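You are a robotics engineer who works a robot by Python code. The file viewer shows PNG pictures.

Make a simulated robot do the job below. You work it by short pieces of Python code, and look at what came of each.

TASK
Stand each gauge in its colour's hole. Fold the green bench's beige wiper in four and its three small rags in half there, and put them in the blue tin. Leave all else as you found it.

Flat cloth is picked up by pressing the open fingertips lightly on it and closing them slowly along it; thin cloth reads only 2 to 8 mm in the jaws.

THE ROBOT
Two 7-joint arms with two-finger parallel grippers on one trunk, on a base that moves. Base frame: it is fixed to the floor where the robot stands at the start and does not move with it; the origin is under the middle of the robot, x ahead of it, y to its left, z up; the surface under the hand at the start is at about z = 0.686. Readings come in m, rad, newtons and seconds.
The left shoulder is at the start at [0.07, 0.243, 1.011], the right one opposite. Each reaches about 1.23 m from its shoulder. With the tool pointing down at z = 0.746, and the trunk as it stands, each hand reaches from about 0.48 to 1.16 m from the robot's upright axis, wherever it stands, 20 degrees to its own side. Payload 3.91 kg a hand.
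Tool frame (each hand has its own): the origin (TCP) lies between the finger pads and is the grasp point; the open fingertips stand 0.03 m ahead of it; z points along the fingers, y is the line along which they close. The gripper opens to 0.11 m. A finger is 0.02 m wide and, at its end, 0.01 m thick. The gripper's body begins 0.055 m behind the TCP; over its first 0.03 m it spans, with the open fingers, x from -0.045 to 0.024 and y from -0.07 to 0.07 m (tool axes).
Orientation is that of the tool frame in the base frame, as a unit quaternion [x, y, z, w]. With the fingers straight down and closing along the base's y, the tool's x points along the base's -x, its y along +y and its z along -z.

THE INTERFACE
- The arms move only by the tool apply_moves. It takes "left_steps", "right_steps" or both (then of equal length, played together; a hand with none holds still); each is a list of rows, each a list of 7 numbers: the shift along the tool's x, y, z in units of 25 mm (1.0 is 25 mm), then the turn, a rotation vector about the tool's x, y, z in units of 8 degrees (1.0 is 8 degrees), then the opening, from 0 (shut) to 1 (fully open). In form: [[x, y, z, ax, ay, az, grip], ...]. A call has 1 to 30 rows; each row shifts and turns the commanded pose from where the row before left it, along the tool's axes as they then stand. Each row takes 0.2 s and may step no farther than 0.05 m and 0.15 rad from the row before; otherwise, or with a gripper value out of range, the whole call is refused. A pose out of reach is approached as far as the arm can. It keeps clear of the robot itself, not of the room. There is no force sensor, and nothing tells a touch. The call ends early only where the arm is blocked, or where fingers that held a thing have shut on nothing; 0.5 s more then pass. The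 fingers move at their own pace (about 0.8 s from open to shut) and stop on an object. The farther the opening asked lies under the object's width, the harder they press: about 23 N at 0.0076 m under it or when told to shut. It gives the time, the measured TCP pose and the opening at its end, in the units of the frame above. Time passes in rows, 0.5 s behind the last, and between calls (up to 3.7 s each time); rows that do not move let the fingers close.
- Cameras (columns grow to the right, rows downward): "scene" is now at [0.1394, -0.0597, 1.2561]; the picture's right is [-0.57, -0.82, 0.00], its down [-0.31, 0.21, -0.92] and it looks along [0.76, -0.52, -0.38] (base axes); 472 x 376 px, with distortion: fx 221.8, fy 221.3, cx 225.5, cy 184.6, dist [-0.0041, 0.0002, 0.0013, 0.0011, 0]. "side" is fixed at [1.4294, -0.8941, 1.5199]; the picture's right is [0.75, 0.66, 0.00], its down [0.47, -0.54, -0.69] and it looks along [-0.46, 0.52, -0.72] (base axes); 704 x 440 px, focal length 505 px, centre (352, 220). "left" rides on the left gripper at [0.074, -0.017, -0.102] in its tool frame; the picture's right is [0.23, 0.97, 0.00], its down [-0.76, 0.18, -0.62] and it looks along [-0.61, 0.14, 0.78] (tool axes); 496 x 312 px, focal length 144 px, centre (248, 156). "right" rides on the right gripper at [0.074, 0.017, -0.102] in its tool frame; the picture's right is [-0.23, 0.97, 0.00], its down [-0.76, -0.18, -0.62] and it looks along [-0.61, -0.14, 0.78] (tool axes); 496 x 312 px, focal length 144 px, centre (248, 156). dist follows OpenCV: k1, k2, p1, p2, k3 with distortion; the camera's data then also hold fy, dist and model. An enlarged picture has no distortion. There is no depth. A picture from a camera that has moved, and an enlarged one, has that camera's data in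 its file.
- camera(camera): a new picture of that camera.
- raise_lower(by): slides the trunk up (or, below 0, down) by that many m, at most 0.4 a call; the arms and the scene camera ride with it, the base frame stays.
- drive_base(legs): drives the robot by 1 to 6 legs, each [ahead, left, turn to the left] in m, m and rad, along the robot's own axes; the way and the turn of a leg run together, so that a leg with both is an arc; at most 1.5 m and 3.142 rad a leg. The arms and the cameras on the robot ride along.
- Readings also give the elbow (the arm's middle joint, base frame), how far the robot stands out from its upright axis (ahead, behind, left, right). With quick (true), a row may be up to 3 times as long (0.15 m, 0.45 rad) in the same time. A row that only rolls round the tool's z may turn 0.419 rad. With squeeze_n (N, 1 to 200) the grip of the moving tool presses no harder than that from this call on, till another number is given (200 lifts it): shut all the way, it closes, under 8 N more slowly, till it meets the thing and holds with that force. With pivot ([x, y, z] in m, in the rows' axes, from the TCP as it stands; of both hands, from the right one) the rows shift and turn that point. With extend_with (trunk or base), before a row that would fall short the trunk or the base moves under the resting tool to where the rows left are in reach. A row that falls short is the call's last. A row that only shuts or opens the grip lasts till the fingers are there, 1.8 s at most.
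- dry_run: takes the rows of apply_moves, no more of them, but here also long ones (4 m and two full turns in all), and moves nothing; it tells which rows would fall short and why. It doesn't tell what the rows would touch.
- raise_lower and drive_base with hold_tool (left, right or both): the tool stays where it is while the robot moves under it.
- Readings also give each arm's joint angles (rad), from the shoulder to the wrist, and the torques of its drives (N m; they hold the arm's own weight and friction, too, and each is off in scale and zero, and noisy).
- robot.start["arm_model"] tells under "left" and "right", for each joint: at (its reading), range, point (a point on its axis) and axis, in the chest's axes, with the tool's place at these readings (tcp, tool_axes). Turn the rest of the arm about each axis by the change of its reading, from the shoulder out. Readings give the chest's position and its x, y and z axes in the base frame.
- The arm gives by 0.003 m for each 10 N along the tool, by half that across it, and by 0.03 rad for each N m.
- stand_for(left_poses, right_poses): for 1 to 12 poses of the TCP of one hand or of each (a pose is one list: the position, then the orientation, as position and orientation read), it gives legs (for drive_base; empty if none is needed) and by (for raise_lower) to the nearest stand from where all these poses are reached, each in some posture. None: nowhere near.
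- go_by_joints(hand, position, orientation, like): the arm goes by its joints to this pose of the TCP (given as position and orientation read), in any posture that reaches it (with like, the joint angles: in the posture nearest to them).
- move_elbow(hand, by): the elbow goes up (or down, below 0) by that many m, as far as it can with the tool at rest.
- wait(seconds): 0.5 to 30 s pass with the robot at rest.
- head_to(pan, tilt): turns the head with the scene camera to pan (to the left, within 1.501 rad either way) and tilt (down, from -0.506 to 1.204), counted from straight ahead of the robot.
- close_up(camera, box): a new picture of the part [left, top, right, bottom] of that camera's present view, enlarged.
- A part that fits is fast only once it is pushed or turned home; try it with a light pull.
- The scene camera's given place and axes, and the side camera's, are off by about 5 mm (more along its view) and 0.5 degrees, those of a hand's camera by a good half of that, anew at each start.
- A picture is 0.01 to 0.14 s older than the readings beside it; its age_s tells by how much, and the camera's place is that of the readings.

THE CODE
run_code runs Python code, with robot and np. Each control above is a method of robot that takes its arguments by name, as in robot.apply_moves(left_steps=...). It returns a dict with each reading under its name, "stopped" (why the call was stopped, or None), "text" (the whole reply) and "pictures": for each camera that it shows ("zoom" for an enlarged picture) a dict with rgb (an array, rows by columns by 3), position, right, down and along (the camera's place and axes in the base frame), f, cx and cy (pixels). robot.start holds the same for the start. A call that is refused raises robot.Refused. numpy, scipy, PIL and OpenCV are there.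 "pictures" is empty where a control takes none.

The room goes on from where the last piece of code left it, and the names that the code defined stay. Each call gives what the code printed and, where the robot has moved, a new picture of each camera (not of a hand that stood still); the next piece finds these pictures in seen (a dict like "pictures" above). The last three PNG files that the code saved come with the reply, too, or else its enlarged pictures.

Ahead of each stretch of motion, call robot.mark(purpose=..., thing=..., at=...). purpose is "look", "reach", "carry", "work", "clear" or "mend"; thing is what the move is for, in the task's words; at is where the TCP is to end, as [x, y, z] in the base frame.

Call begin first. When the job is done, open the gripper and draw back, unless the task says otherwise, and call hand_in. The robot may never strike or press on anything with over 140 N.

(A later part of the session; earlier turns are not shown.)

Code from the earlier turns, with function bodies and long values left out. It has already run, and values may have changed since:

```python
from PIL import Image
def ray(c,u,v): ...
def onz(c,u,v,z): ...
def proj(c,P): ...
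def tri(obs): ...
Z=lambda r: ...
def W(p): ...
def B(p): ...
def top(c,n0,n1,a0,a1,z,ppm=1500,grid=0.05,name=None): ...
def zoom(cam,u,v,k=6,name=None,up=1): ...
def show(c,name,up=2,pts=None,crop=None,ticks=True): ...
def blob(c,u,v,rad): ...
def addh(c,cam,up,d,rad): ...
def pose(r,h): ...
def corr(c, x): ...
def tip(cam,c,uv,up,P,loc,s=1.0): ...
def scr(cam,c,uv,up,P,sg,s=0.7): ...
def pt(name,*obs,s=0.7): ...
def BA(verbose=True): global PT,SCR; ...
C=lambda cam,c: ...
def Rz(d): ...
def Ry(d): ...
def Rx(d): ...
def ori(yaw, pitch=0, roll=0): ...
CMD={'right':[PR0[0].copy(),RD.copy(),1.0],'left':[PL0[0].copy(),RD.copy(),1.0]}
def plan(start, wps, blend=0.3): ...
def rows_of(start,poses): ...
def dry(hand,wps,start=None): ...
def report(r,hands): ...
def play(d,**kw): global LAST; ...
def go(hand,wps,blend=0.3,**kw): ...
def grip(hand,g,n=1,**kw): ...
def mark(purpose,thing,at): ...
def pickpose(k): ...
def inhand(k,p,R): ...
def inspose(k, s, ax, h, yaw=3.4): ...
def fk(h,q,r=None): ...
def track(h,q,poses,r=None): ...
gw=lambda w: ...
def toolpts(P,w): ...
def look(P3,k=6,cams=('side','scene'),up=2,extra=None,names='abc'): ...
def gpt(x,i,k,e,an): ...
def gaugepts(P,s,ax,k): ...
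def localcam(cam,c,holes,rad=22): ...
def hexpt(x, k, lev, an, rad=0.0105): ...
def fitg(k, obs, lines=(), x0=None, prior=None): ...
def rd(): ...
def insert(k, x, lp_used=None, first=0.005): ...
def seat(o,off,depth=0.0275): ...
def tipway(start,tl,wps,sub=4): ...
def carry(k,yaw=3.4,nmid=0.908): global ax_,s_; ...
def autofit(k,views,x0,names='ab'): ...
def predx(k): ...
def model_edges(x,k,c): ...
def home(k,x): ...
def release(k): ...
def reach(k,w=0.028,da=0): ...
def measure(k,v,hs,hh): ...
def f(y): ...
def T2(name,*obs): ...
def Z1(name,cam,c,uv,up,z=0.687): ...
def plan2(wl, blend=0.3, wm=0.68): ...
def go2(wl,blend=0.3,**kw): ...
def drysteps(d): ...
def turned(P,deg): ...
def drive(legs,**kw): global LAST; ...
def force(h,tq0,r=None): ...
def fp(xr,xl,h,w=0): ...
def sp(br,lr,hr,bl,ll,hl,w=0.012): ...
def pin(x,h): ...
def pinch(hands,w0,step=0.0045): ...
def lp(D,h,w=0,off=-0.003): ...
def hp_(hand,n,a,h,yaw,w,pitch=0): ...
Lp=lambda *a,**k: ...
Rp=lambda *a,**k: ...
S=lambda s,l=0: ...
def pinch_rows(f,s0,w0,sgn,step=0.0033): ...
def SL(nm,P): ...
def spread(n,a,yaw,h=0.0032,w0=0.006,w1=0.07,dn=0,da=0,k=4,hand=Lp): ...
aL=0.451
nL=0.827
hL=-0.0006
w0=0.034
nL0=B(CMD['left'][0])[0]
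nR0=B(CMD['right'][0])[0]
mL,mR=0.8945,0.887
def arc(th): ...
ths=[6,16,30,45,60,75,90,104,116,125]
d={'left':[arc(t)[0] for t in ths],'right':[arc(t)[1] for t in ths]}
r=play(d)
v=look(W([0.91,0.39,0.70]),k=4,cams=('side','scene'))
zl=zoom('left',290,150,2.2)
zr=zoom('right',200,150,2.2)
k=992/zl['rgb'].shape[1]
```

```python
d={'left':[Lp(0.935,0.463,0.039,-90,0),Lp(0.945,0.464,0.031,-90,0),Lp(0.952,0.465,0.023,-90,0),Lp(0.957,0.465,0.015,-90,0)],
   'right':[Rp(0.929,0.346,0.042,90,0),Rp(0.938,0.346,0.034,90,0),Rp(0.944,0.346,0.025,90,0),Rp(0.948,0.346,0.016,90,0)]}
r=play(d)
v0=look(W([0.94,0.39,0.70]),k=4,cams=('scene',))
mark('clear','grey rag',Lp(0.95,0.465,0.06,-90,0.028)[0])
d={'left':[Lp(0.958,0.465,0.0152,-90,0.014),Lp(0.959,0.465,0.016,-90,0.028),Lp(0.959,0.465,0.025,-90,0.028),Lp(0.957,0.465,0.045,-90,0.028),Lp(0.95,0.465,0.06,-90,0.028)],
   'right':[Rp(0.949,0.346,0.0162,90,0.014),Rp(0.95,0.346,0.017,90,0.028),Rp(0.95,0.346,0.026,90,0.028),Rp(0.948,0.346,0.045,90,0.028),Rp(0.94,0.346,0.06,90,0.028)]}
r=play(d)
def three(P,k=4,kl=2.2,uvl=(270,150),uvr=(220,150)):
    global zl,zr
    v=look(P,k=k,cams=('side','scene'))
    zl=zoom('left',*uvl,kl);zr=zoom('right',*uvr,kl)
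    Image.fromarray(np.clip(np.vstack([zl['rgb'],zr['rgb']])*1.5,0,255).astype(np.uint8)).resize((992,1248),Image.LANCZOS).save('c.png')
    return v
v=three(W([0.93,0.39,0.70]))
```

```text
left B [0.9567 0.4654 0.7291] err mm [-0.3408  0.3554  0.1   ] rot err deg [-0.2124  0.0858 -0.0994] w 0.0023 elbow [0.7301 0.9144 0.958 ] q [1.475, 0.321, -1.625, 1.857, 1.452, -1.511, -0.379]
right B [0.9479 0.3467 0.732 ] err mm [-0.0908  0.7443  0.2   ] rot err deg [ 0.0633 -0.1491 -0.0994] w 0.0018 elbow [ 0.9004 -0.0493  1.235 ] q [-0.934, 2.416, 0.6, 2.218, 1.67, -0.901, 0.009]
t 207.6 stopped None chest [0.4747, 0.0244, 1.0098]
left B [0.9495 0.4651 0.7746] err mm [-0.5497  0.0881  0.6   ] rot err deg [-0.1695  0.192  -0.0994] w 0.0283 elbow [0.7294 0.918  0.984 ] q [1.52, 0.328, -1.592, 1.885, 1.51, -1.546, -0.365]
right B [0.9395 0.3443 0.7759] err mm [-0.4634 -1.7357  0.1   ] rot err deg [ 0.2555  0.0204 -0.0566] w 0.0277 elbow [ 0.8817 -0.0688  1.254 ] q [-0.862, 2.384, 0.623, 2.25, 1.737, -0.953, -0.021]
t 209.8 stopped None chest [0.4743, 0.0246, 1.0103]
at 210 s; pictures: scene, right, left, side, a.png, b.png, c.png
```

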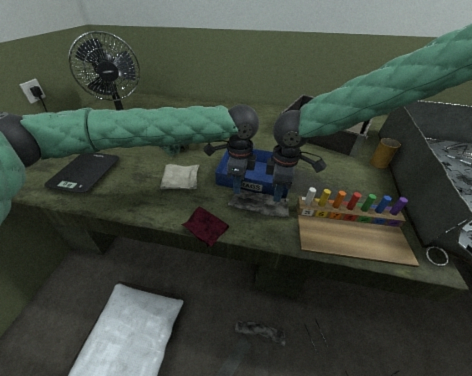

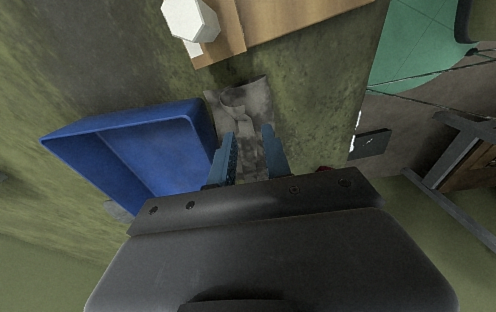

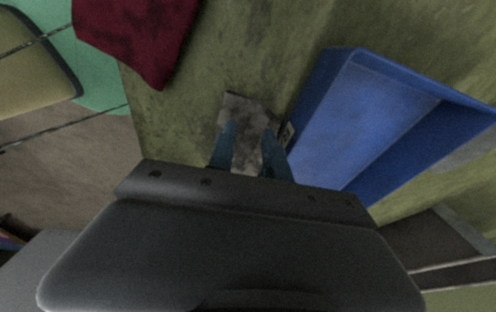

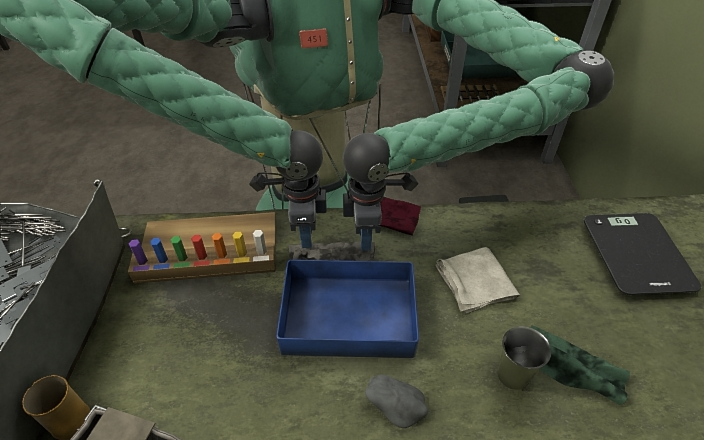

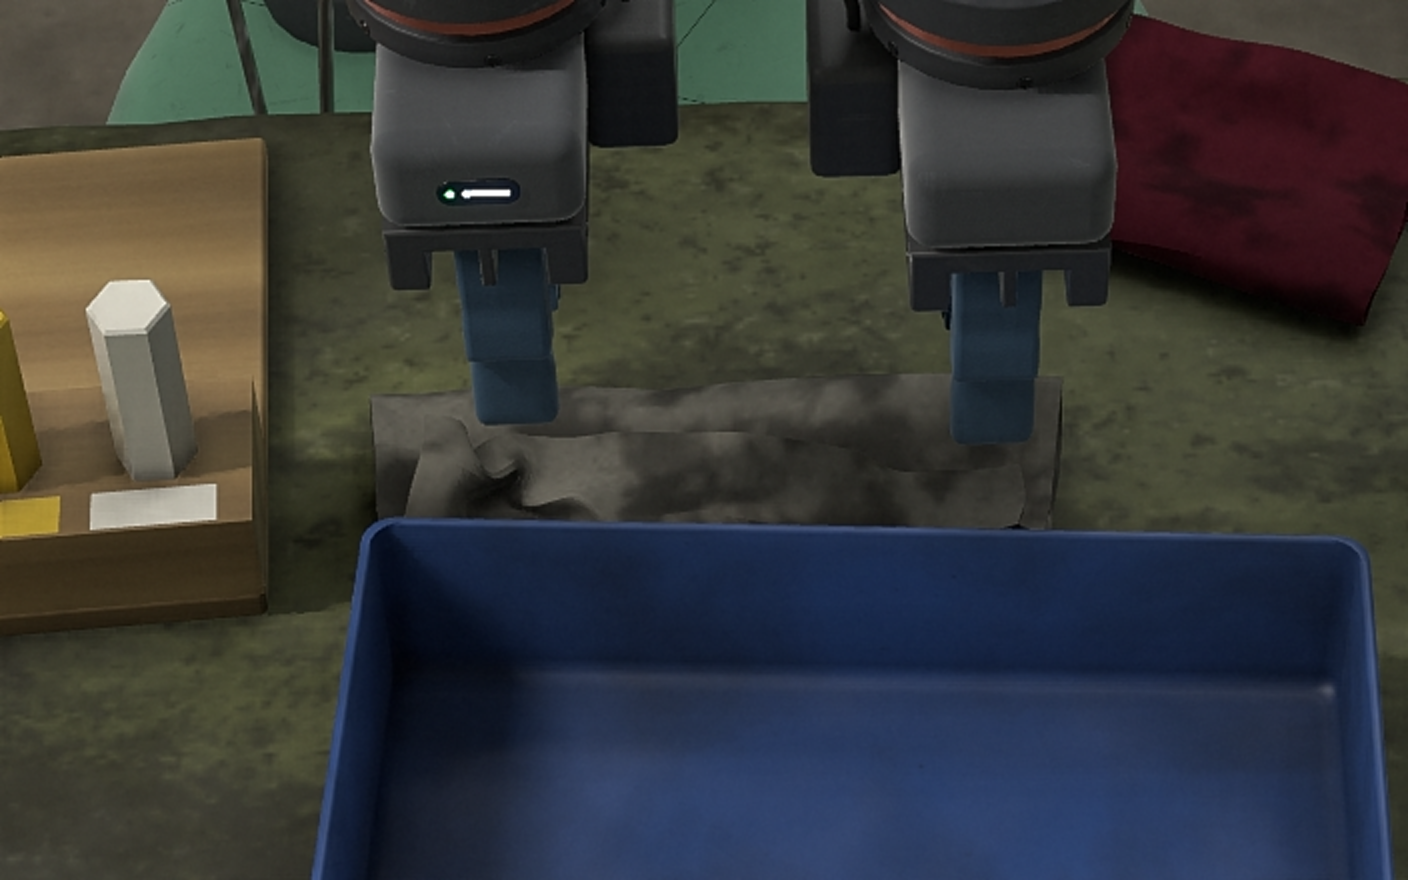

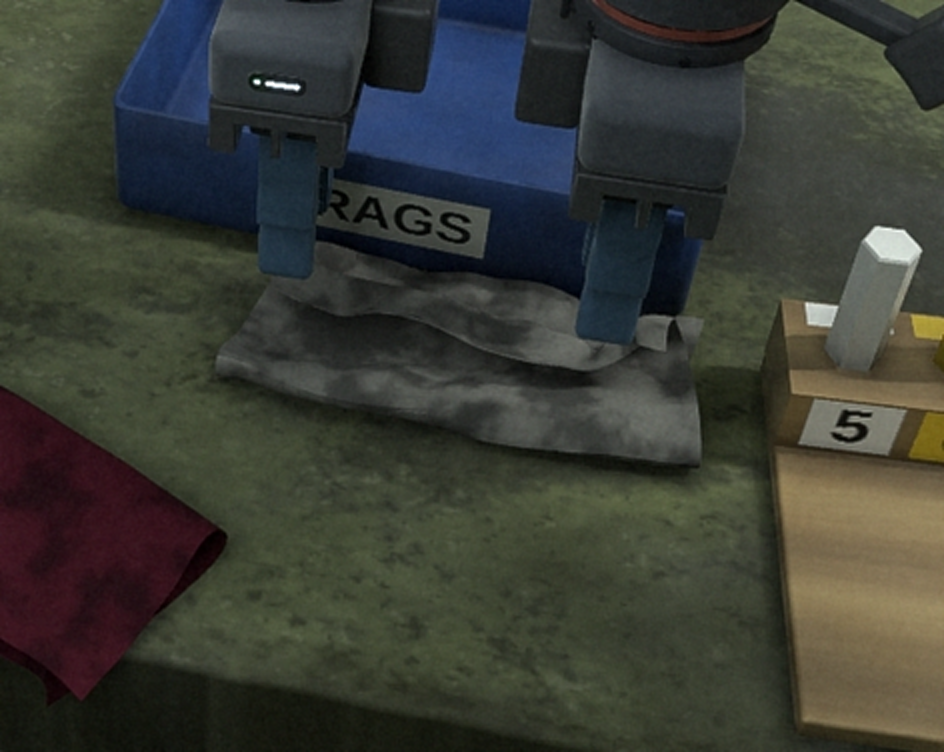

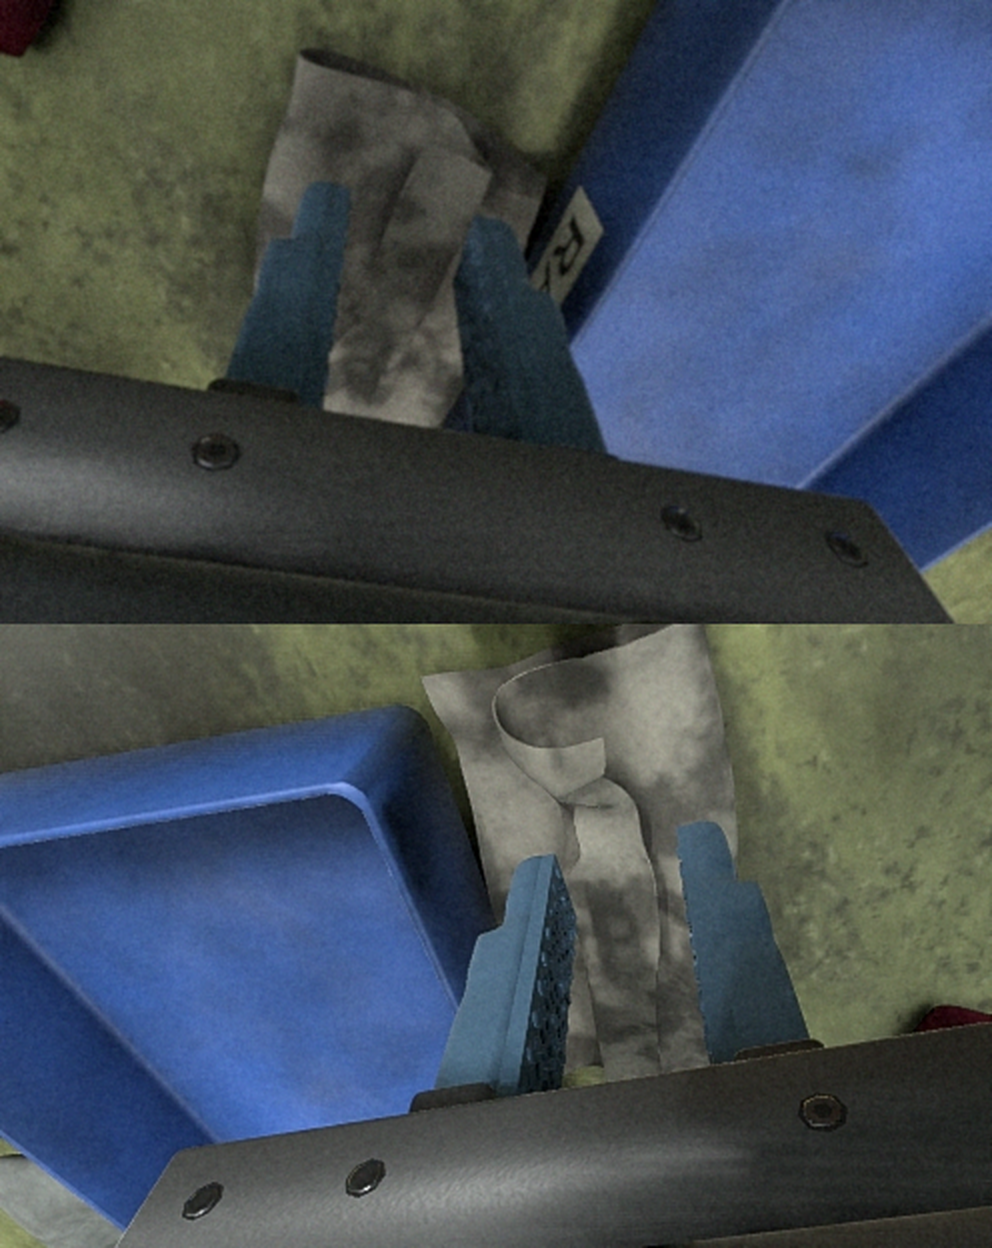

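```python
T2('NR tip',('right',zr,(604,739-624),2),('scene',v['scene'],(667,350),2))
T2('NL tip',('left',zl,(422,151),2),('side',v['side'],(1018,465),2))
T2('creaseL',('left',zl,(300,55),2),('scene',v['scene'],(217,362),2))
T2('creaseR',('side',v['side'],(371,400),2),('scene',v['scene'],(699,460),2))
T2('FR',('right',zr,(423,677-624),2),('scene',v['scene'],(704,321),2))
# lip edge from scene & side: intersect by equal a
def curve(cs,ptsA,cb,ptsB):
    A=C(*cs);Bc=C(*cb);ptsB=np.array(ptsB,float)/2
    tB=np.linspace(0,len(ptsB)-1,400);dense=np.stack([np.interp(tB,range(len(ptsB)),ptsB[:,j]) for j in (0,1)],1)
    for u in ptsA:
        best=None
        for z in np.arange(0.686,0.75,0.0005):
            P=onz(A,u[0]/2,u[1]/2,z);e=np.linalg.norm(dense-proj(Bc,P),axis=1).min()
            if best is None or e<best[0]: best=(e,P)
        print(u,B(best[1]),round(best[0],1))
curve(('scene',v['scene']),[(300,303),(340,316),(400,318),(450,332),(500,355),(560,369),(600,367),(635,348)],('side',v['side']),[(480,425),(500,433),(600,435),(700,431),(800,438),(850,452),(920,470),(980,470),(1018,465)])
v2=look(W([0.95,0.39,0.70]),k=6,cams=('scene',))
Image.fromarray(np.clip(v2['scene']['rgb']*1.8,0,255).astype(np.uint8)).resize((1416,1128),Image.LANCZOS).save('a.png')
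zl2=zoom('left',265,125,4);Image.fromarray(np.clip(zl2['rgb']*2.0,0,255).astype(np.uint8)).resize((992,624),Image.LANCZOS).save('b.png')
```

```text
NR tip [0.9381 0.318  0.7229] 0.5
NL tip [0.9524 0.4738 0.7098] 0.7
creaseL [0.9159 0.4887 0.6996] 0.1
creaseR [0.9095 0.3007 0.6966] 0.4
FR [0.985  0.2993 0.6953] 0.5
(300, 303) [0.9495 0.4616 0.7055] 0.3
(340, 316) [0.9468 0.4447 0.7045] 0.3
(400, 318) [0.9436 0.4206 0.712 ] 0.1
(450, 332) [0.9399 0.4004 0.7125] 0.3
(500, 355) [0.9352 0.3799 0.709 ] 0.6
(560, 369) [0.9338 0.3564 0.708 ] 0.7
(600, 367) [0.9354 0.3416 0.711 ] 0.5
(635, 348) [0.9397 0.33   0.72  ] 4.2
at 210 s; pictures: a.png, b.png
```

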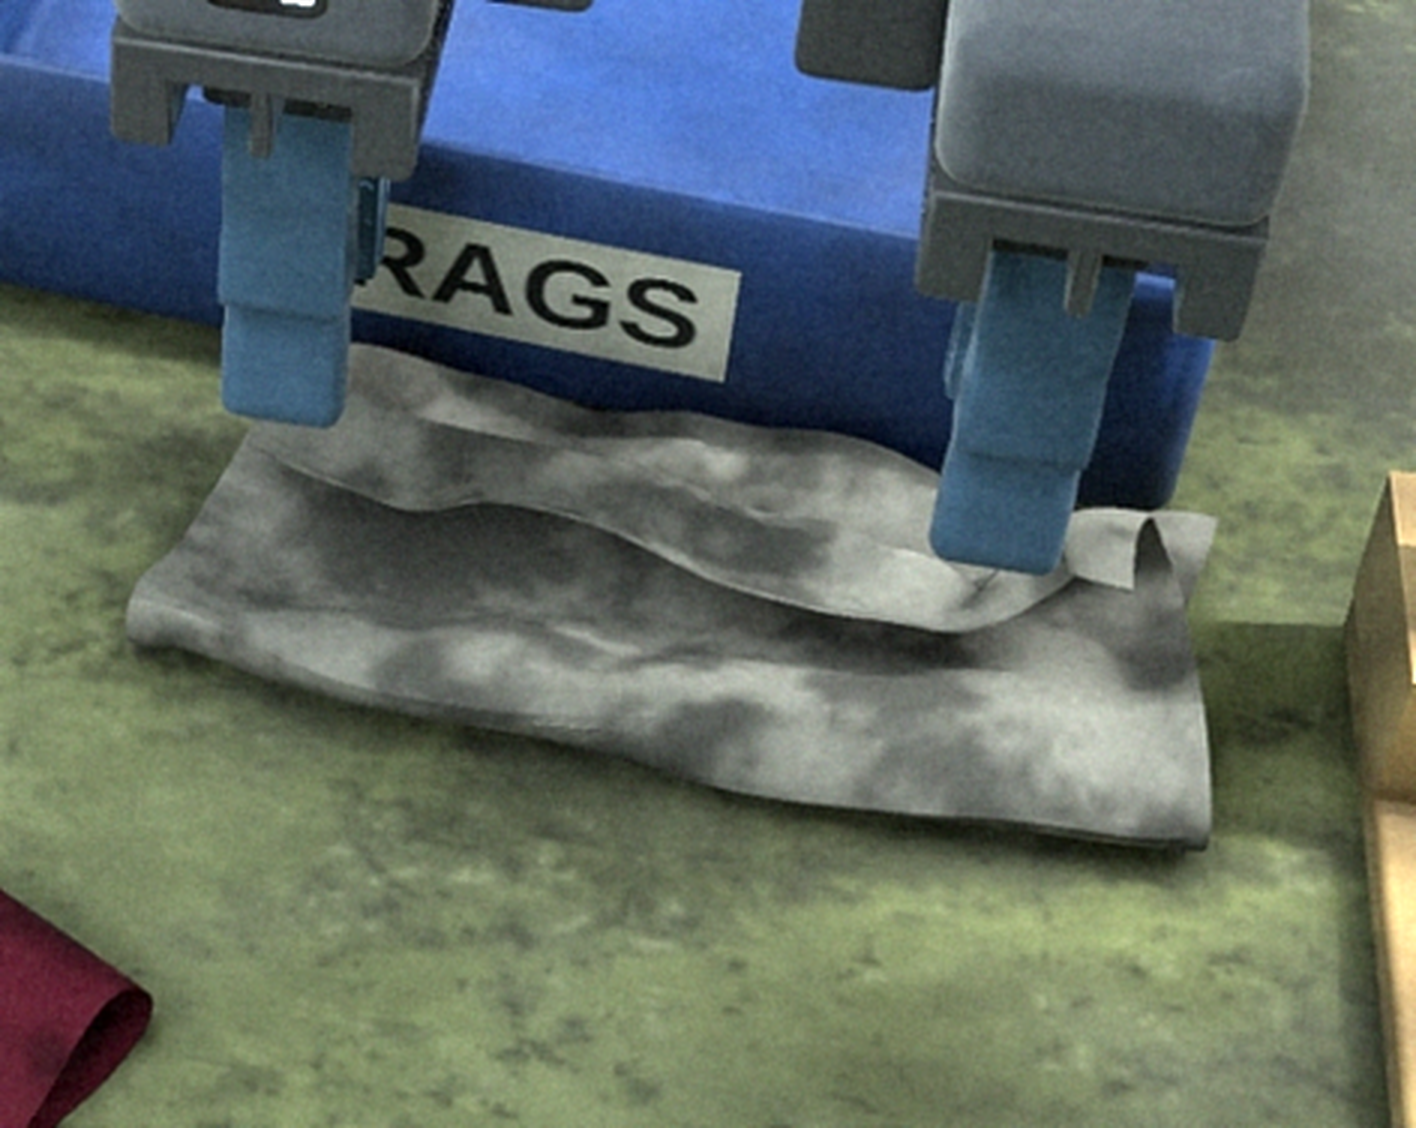

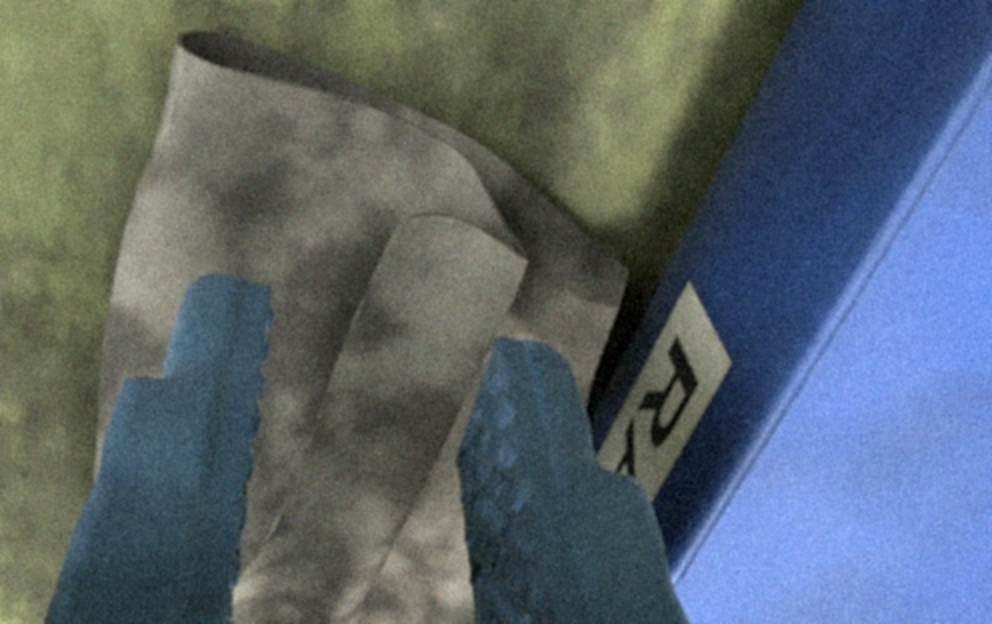

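```python
mark('work','grey rag',Lp(0.915,0.462,0.004,-90,0.003)[0])
wl=[({'left':Lp(0.927,0.462,0.05,-90,0.003),'right':Rp(0.917,0.343,0.05,90,0.003)},0.08),
    ({'left':Lp(0.927,0.462,0.014,-90,0.003),'right':Rp(0.918,0.343,0.014,90,0.003)},0.08),
    ({'left':Lp(0.927,0.462,0.0032,-90,0.003),'right':Rp(0.918,0.343,0.003,90,0.003)},0.03),
    ({'left':Lp(0.913,0.462,0.0032,-90,0.003),'right':Rp(0.904,0.343,0.003,90,0.003)},0.03)]
r=go2(wl,0.2)
v=three(W([0.92,0.39,0.70]))
```

```text
left B [0.9127 0.4621 0.7187] err mm [-0.3436  0.1121  1.5   ] rot err deg [-0.1062  0.0429 -0.0994] w 0.0027 elbow [0.7215 0.9256 0.953 ] q [1.466, 0.347, -1.648, 1.957, 1.428, -1.501, -0.302]
right B [0.9031 0.3418 0.7194] err mm [-0.9124 -1.2107  0.6   ] rot err deg [ 0.1288  0.3189 -0.0566] w 0.0027 elbow [ 0.9032 -0.0451  1.235 ] q [-0.937, 2.424, 0.579, 2.304, 1.593, -0.873, 0.12]
t 212.0 stopped None chest [0.4741, 0.0249, 1.0099]
at 212 s; pictures: scene, right, left, side, a.png, b.png, c.png
```

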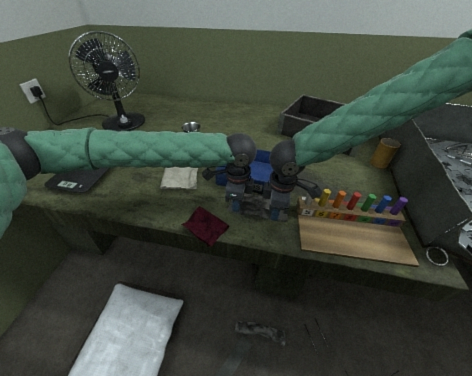

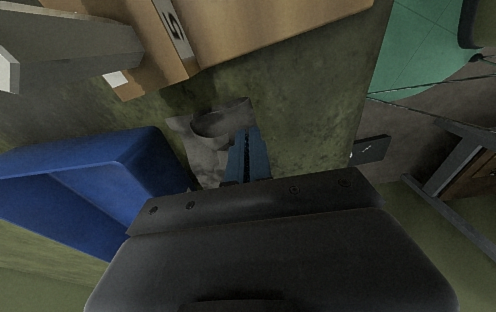

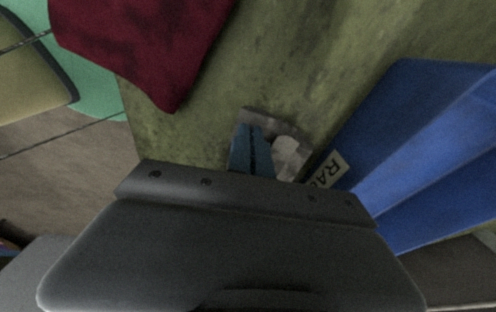

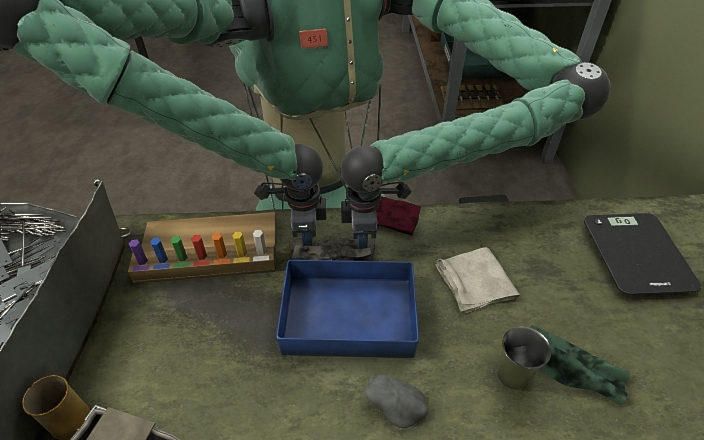

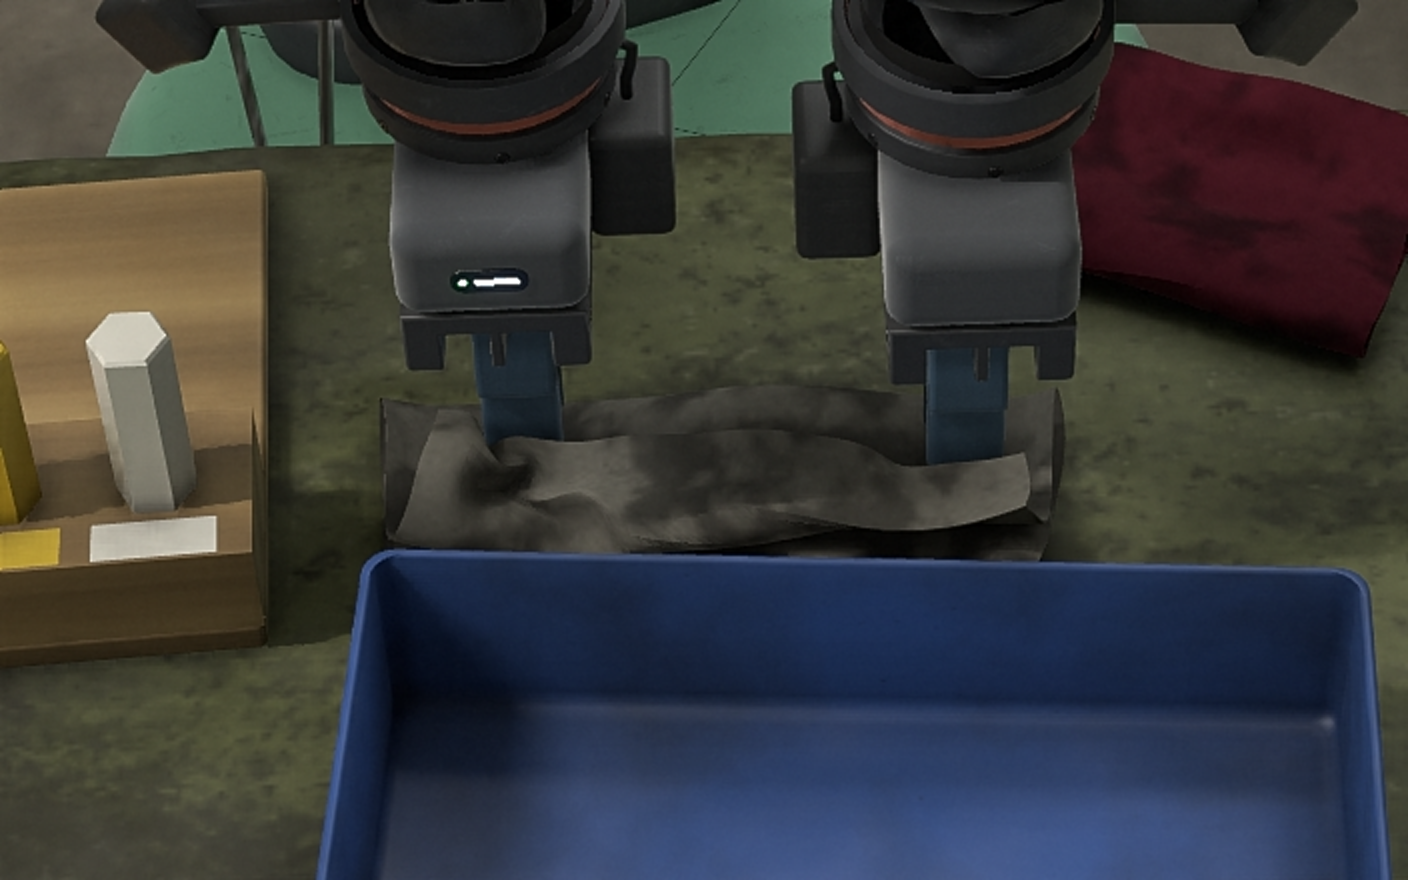

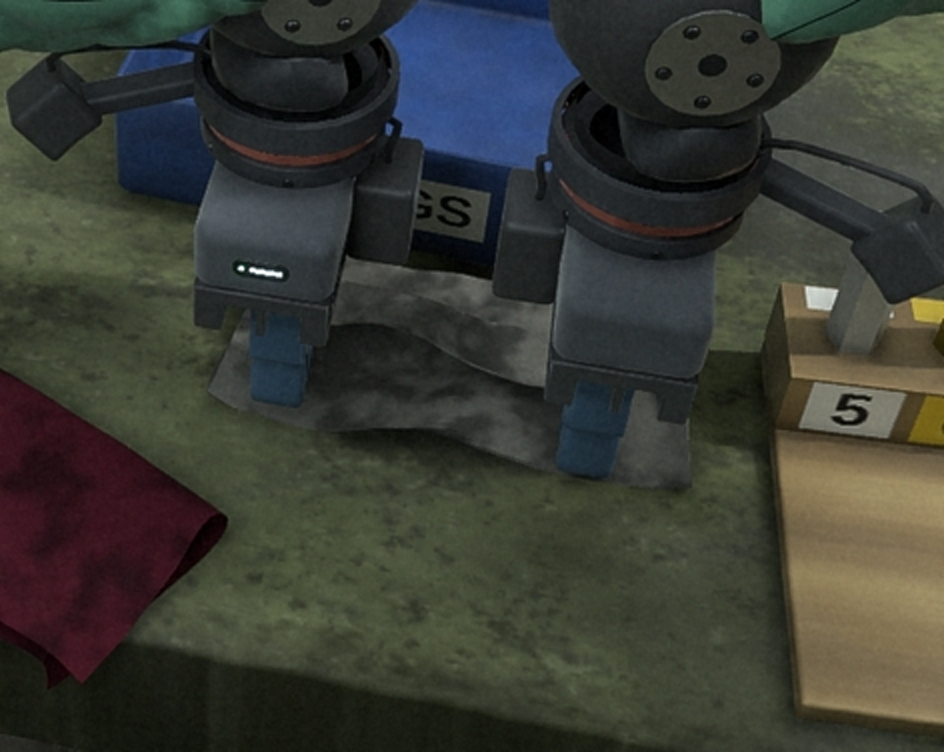

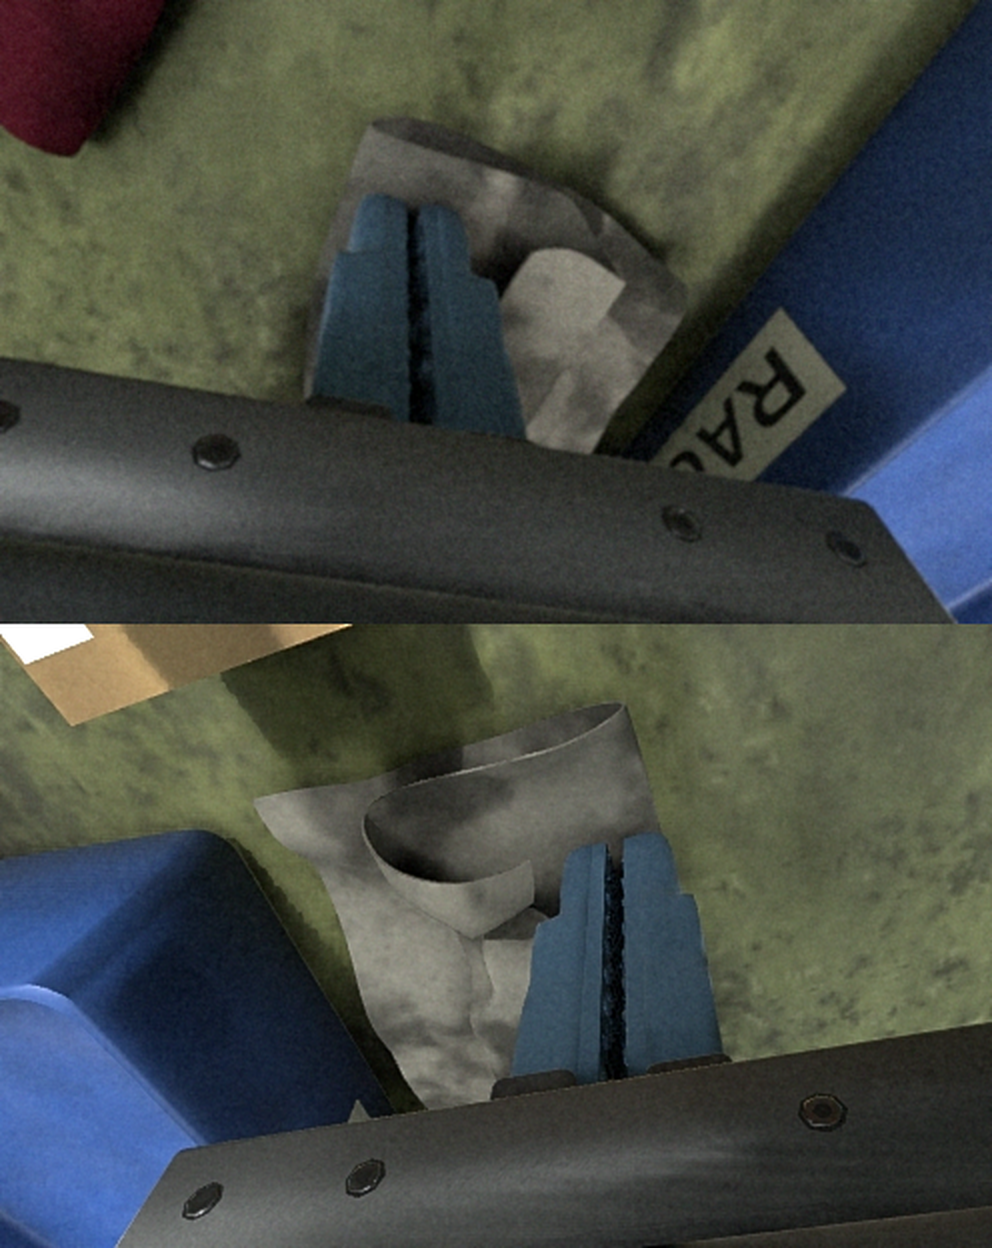

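```python
Z1('FR','right',zr,(254,800-624),2,0.694);T2('creaseR',('right',zr,(624,706-624),2),('scene',v['scene'],(691,486),2))
Z1('FL','left',zl,(686,290),2,0.692);T2('creaseL',('left',zl,(371,124),2),('scene',v['scene'],(209,392),2))
T2('NL tip',('left',zl,(545,250),2),('side',v['side'],(1025,453),2))
wl=[({'left':Lp(0.893,0.462,0.0032,-90,0.003),'right':Rp(0.884,0.343,0.003,90,0.003)},0.04),
    ({'left':Lp(0.893,0.462,0.010,-90,0.003),'right':Rp(0.884,0.342,0.010,90,0.003)},0.03),
    ({'left':Lp(0.913,0.462,0.012,-90,0.003),'right':Rp(0.902,0.338,0.013,90,0.003)},0.04),
    ({'left':Lp(0.930,0.462,0.018,-90,0.003),'right':Rp(0.920,0.336,0.020,90,0.003)},0.04)]
r=go2(wl,0.15)
v=three(W([0.92,0.39,0.70]))
```

```text
FR [0.9754 0.3008 0.694 ]
creaseR [0.8936 0.3022 0.6896] 0.6
FL [0.9834 0.4668 0.692 ]
creaseL [0.8996 0.4887 0.6899] 0.0
NL tip [0.9378 0.4773 0.71  ] 1.5
left B [0.9284 0.4613 0.7327] err mm [-1.6285 -0.7451  0.7   ] rot err deg [-0.0633  0.1491 -0.0994] w 0.0027 elbow [0.7258 0.9214 0.96  ] q [1.48, 0.335, -1.63, 1.923, 1.452, -1.513, -0.326]
right B [0.9186 0.3353 0.7366] err mm [-1.3814 -0.7288  0.8   ] rot err deg [ 0.1288  0.3189 -0.0566] w 0.0027 elbow [ 0.8929 -0.0615  1.239 ] q [-0.906, 2.395, 0.583, 2.286, 1.646, -0.901, 0.052]
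t 214.4 stopped None chest [0.4743, 0.0246, 1.0094]
at 214 s; pictures: scene, right, left, side, a.png, b.png, c.png
```

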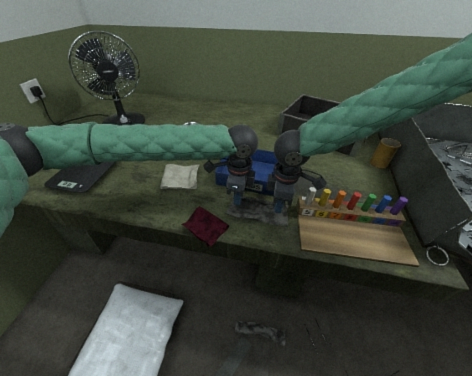

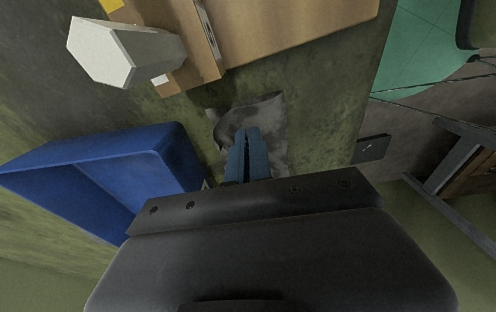

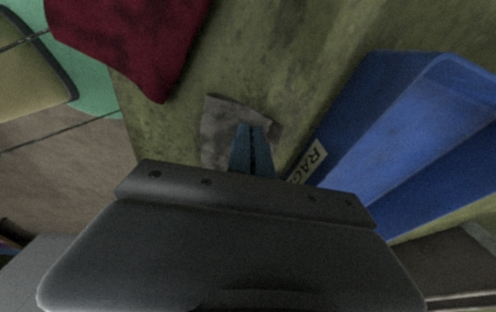

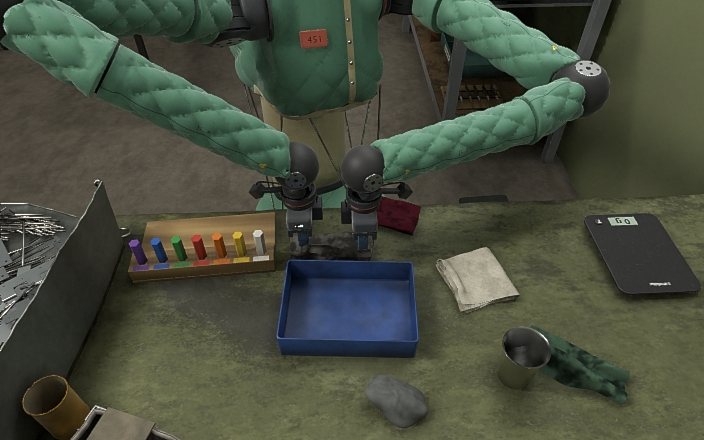

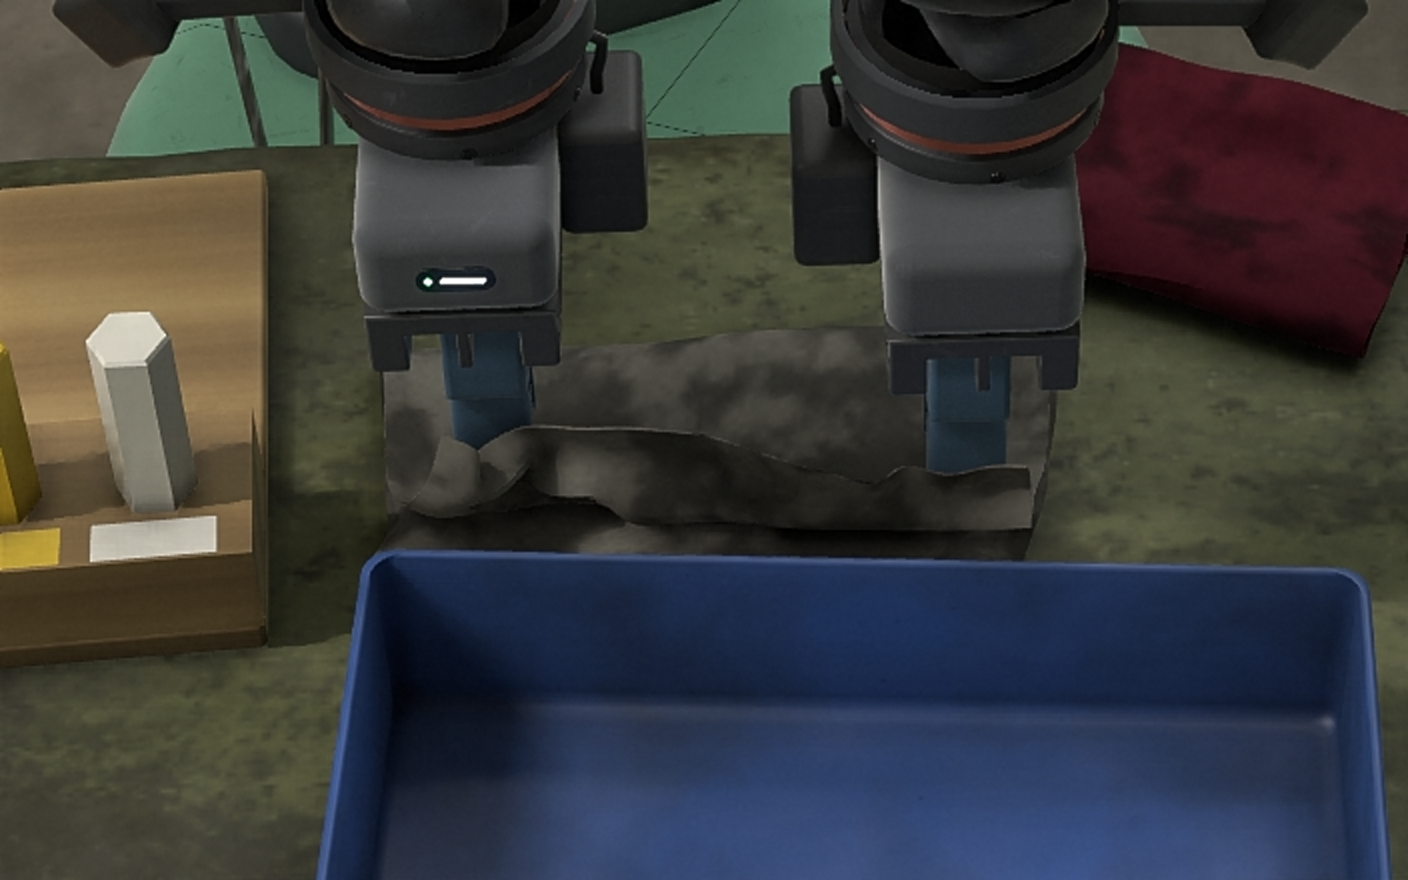

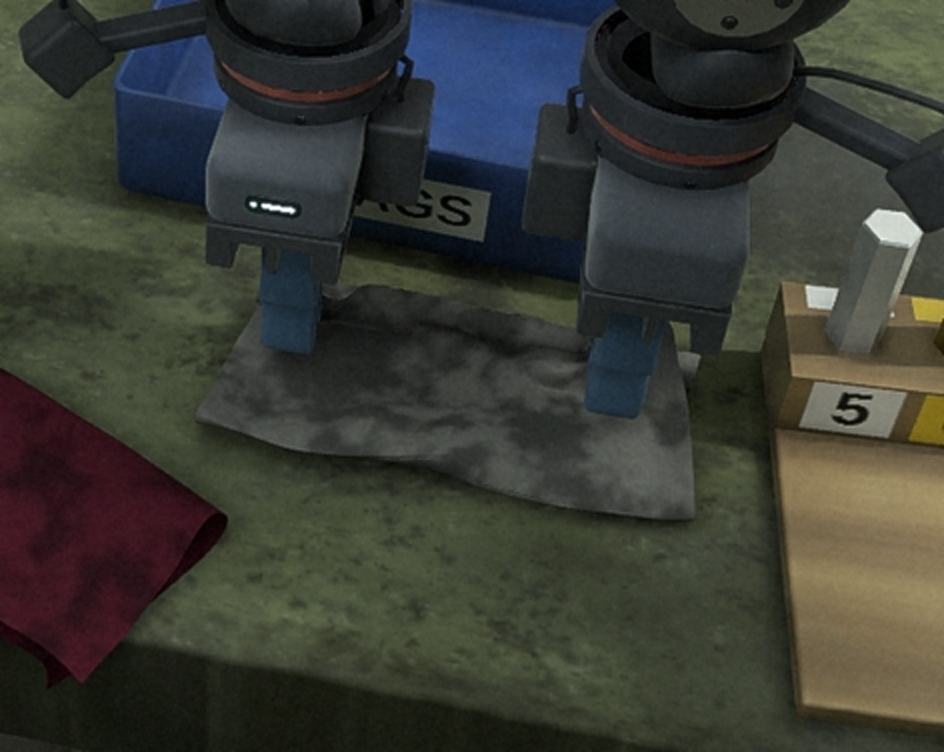

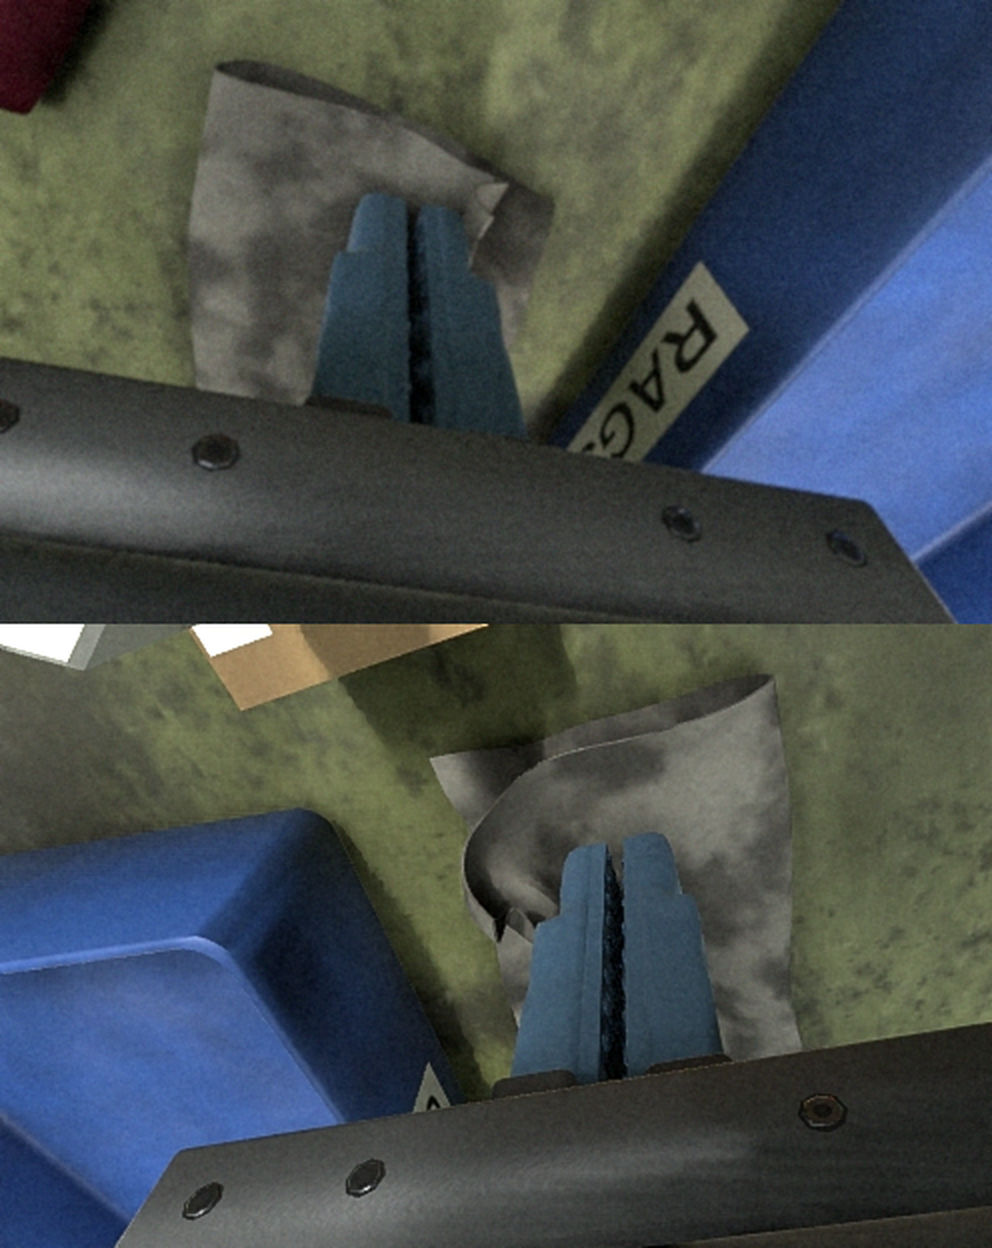

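```python
wl=[({'left':Lp(0.945,0.464,0.018,-90,0.003),'right':Rp(0.938,0.331,0.020,90,0.003)},0.04),
    ({'left':Lp(0.956,0.466,0.011,-90,0.003),'right':Rp(0.952,0.325,0.012,90,0.003)},0.04),
    ({'left':Lp(0.958,0.467,0.0032,-90,0.003),'right':Rp(0.954,0.322,0.003,90,0.003)},0.03)]
r=go2(wl,0.15)
v=three(W([0.92,0.39,0.70]))
```

```text
left B [0.9567 0.4664 0.7189] err mm [-1.2886 -0.5828  1.7   ] rot err deg [-0.0633  0.1492 -0.2057] w 0.0027 elbow [0.7287 0.9144 0.952 ] q [1.464, 0.323, -1.634, 1.854, 1.44, -1.503, -0.382]
right B [0.9531 0.3203 0.7196] err mm [-0.8911 -1.6855  0.8   ] rot err deg [ 0.1288  0.3189 -0.0566] w 0.0027 elbow [ 0.8945 -0.0714  1.226 ] q [-0.929, 2.372, 0.56, 2.22, 1.649, -0.894, -0.03]
t 216.2 stopped None chest [0.4743, 0.0245, 1.0095]
at 216 s; pictures: scene, right, left, side, a.png, b.png, c.png
```

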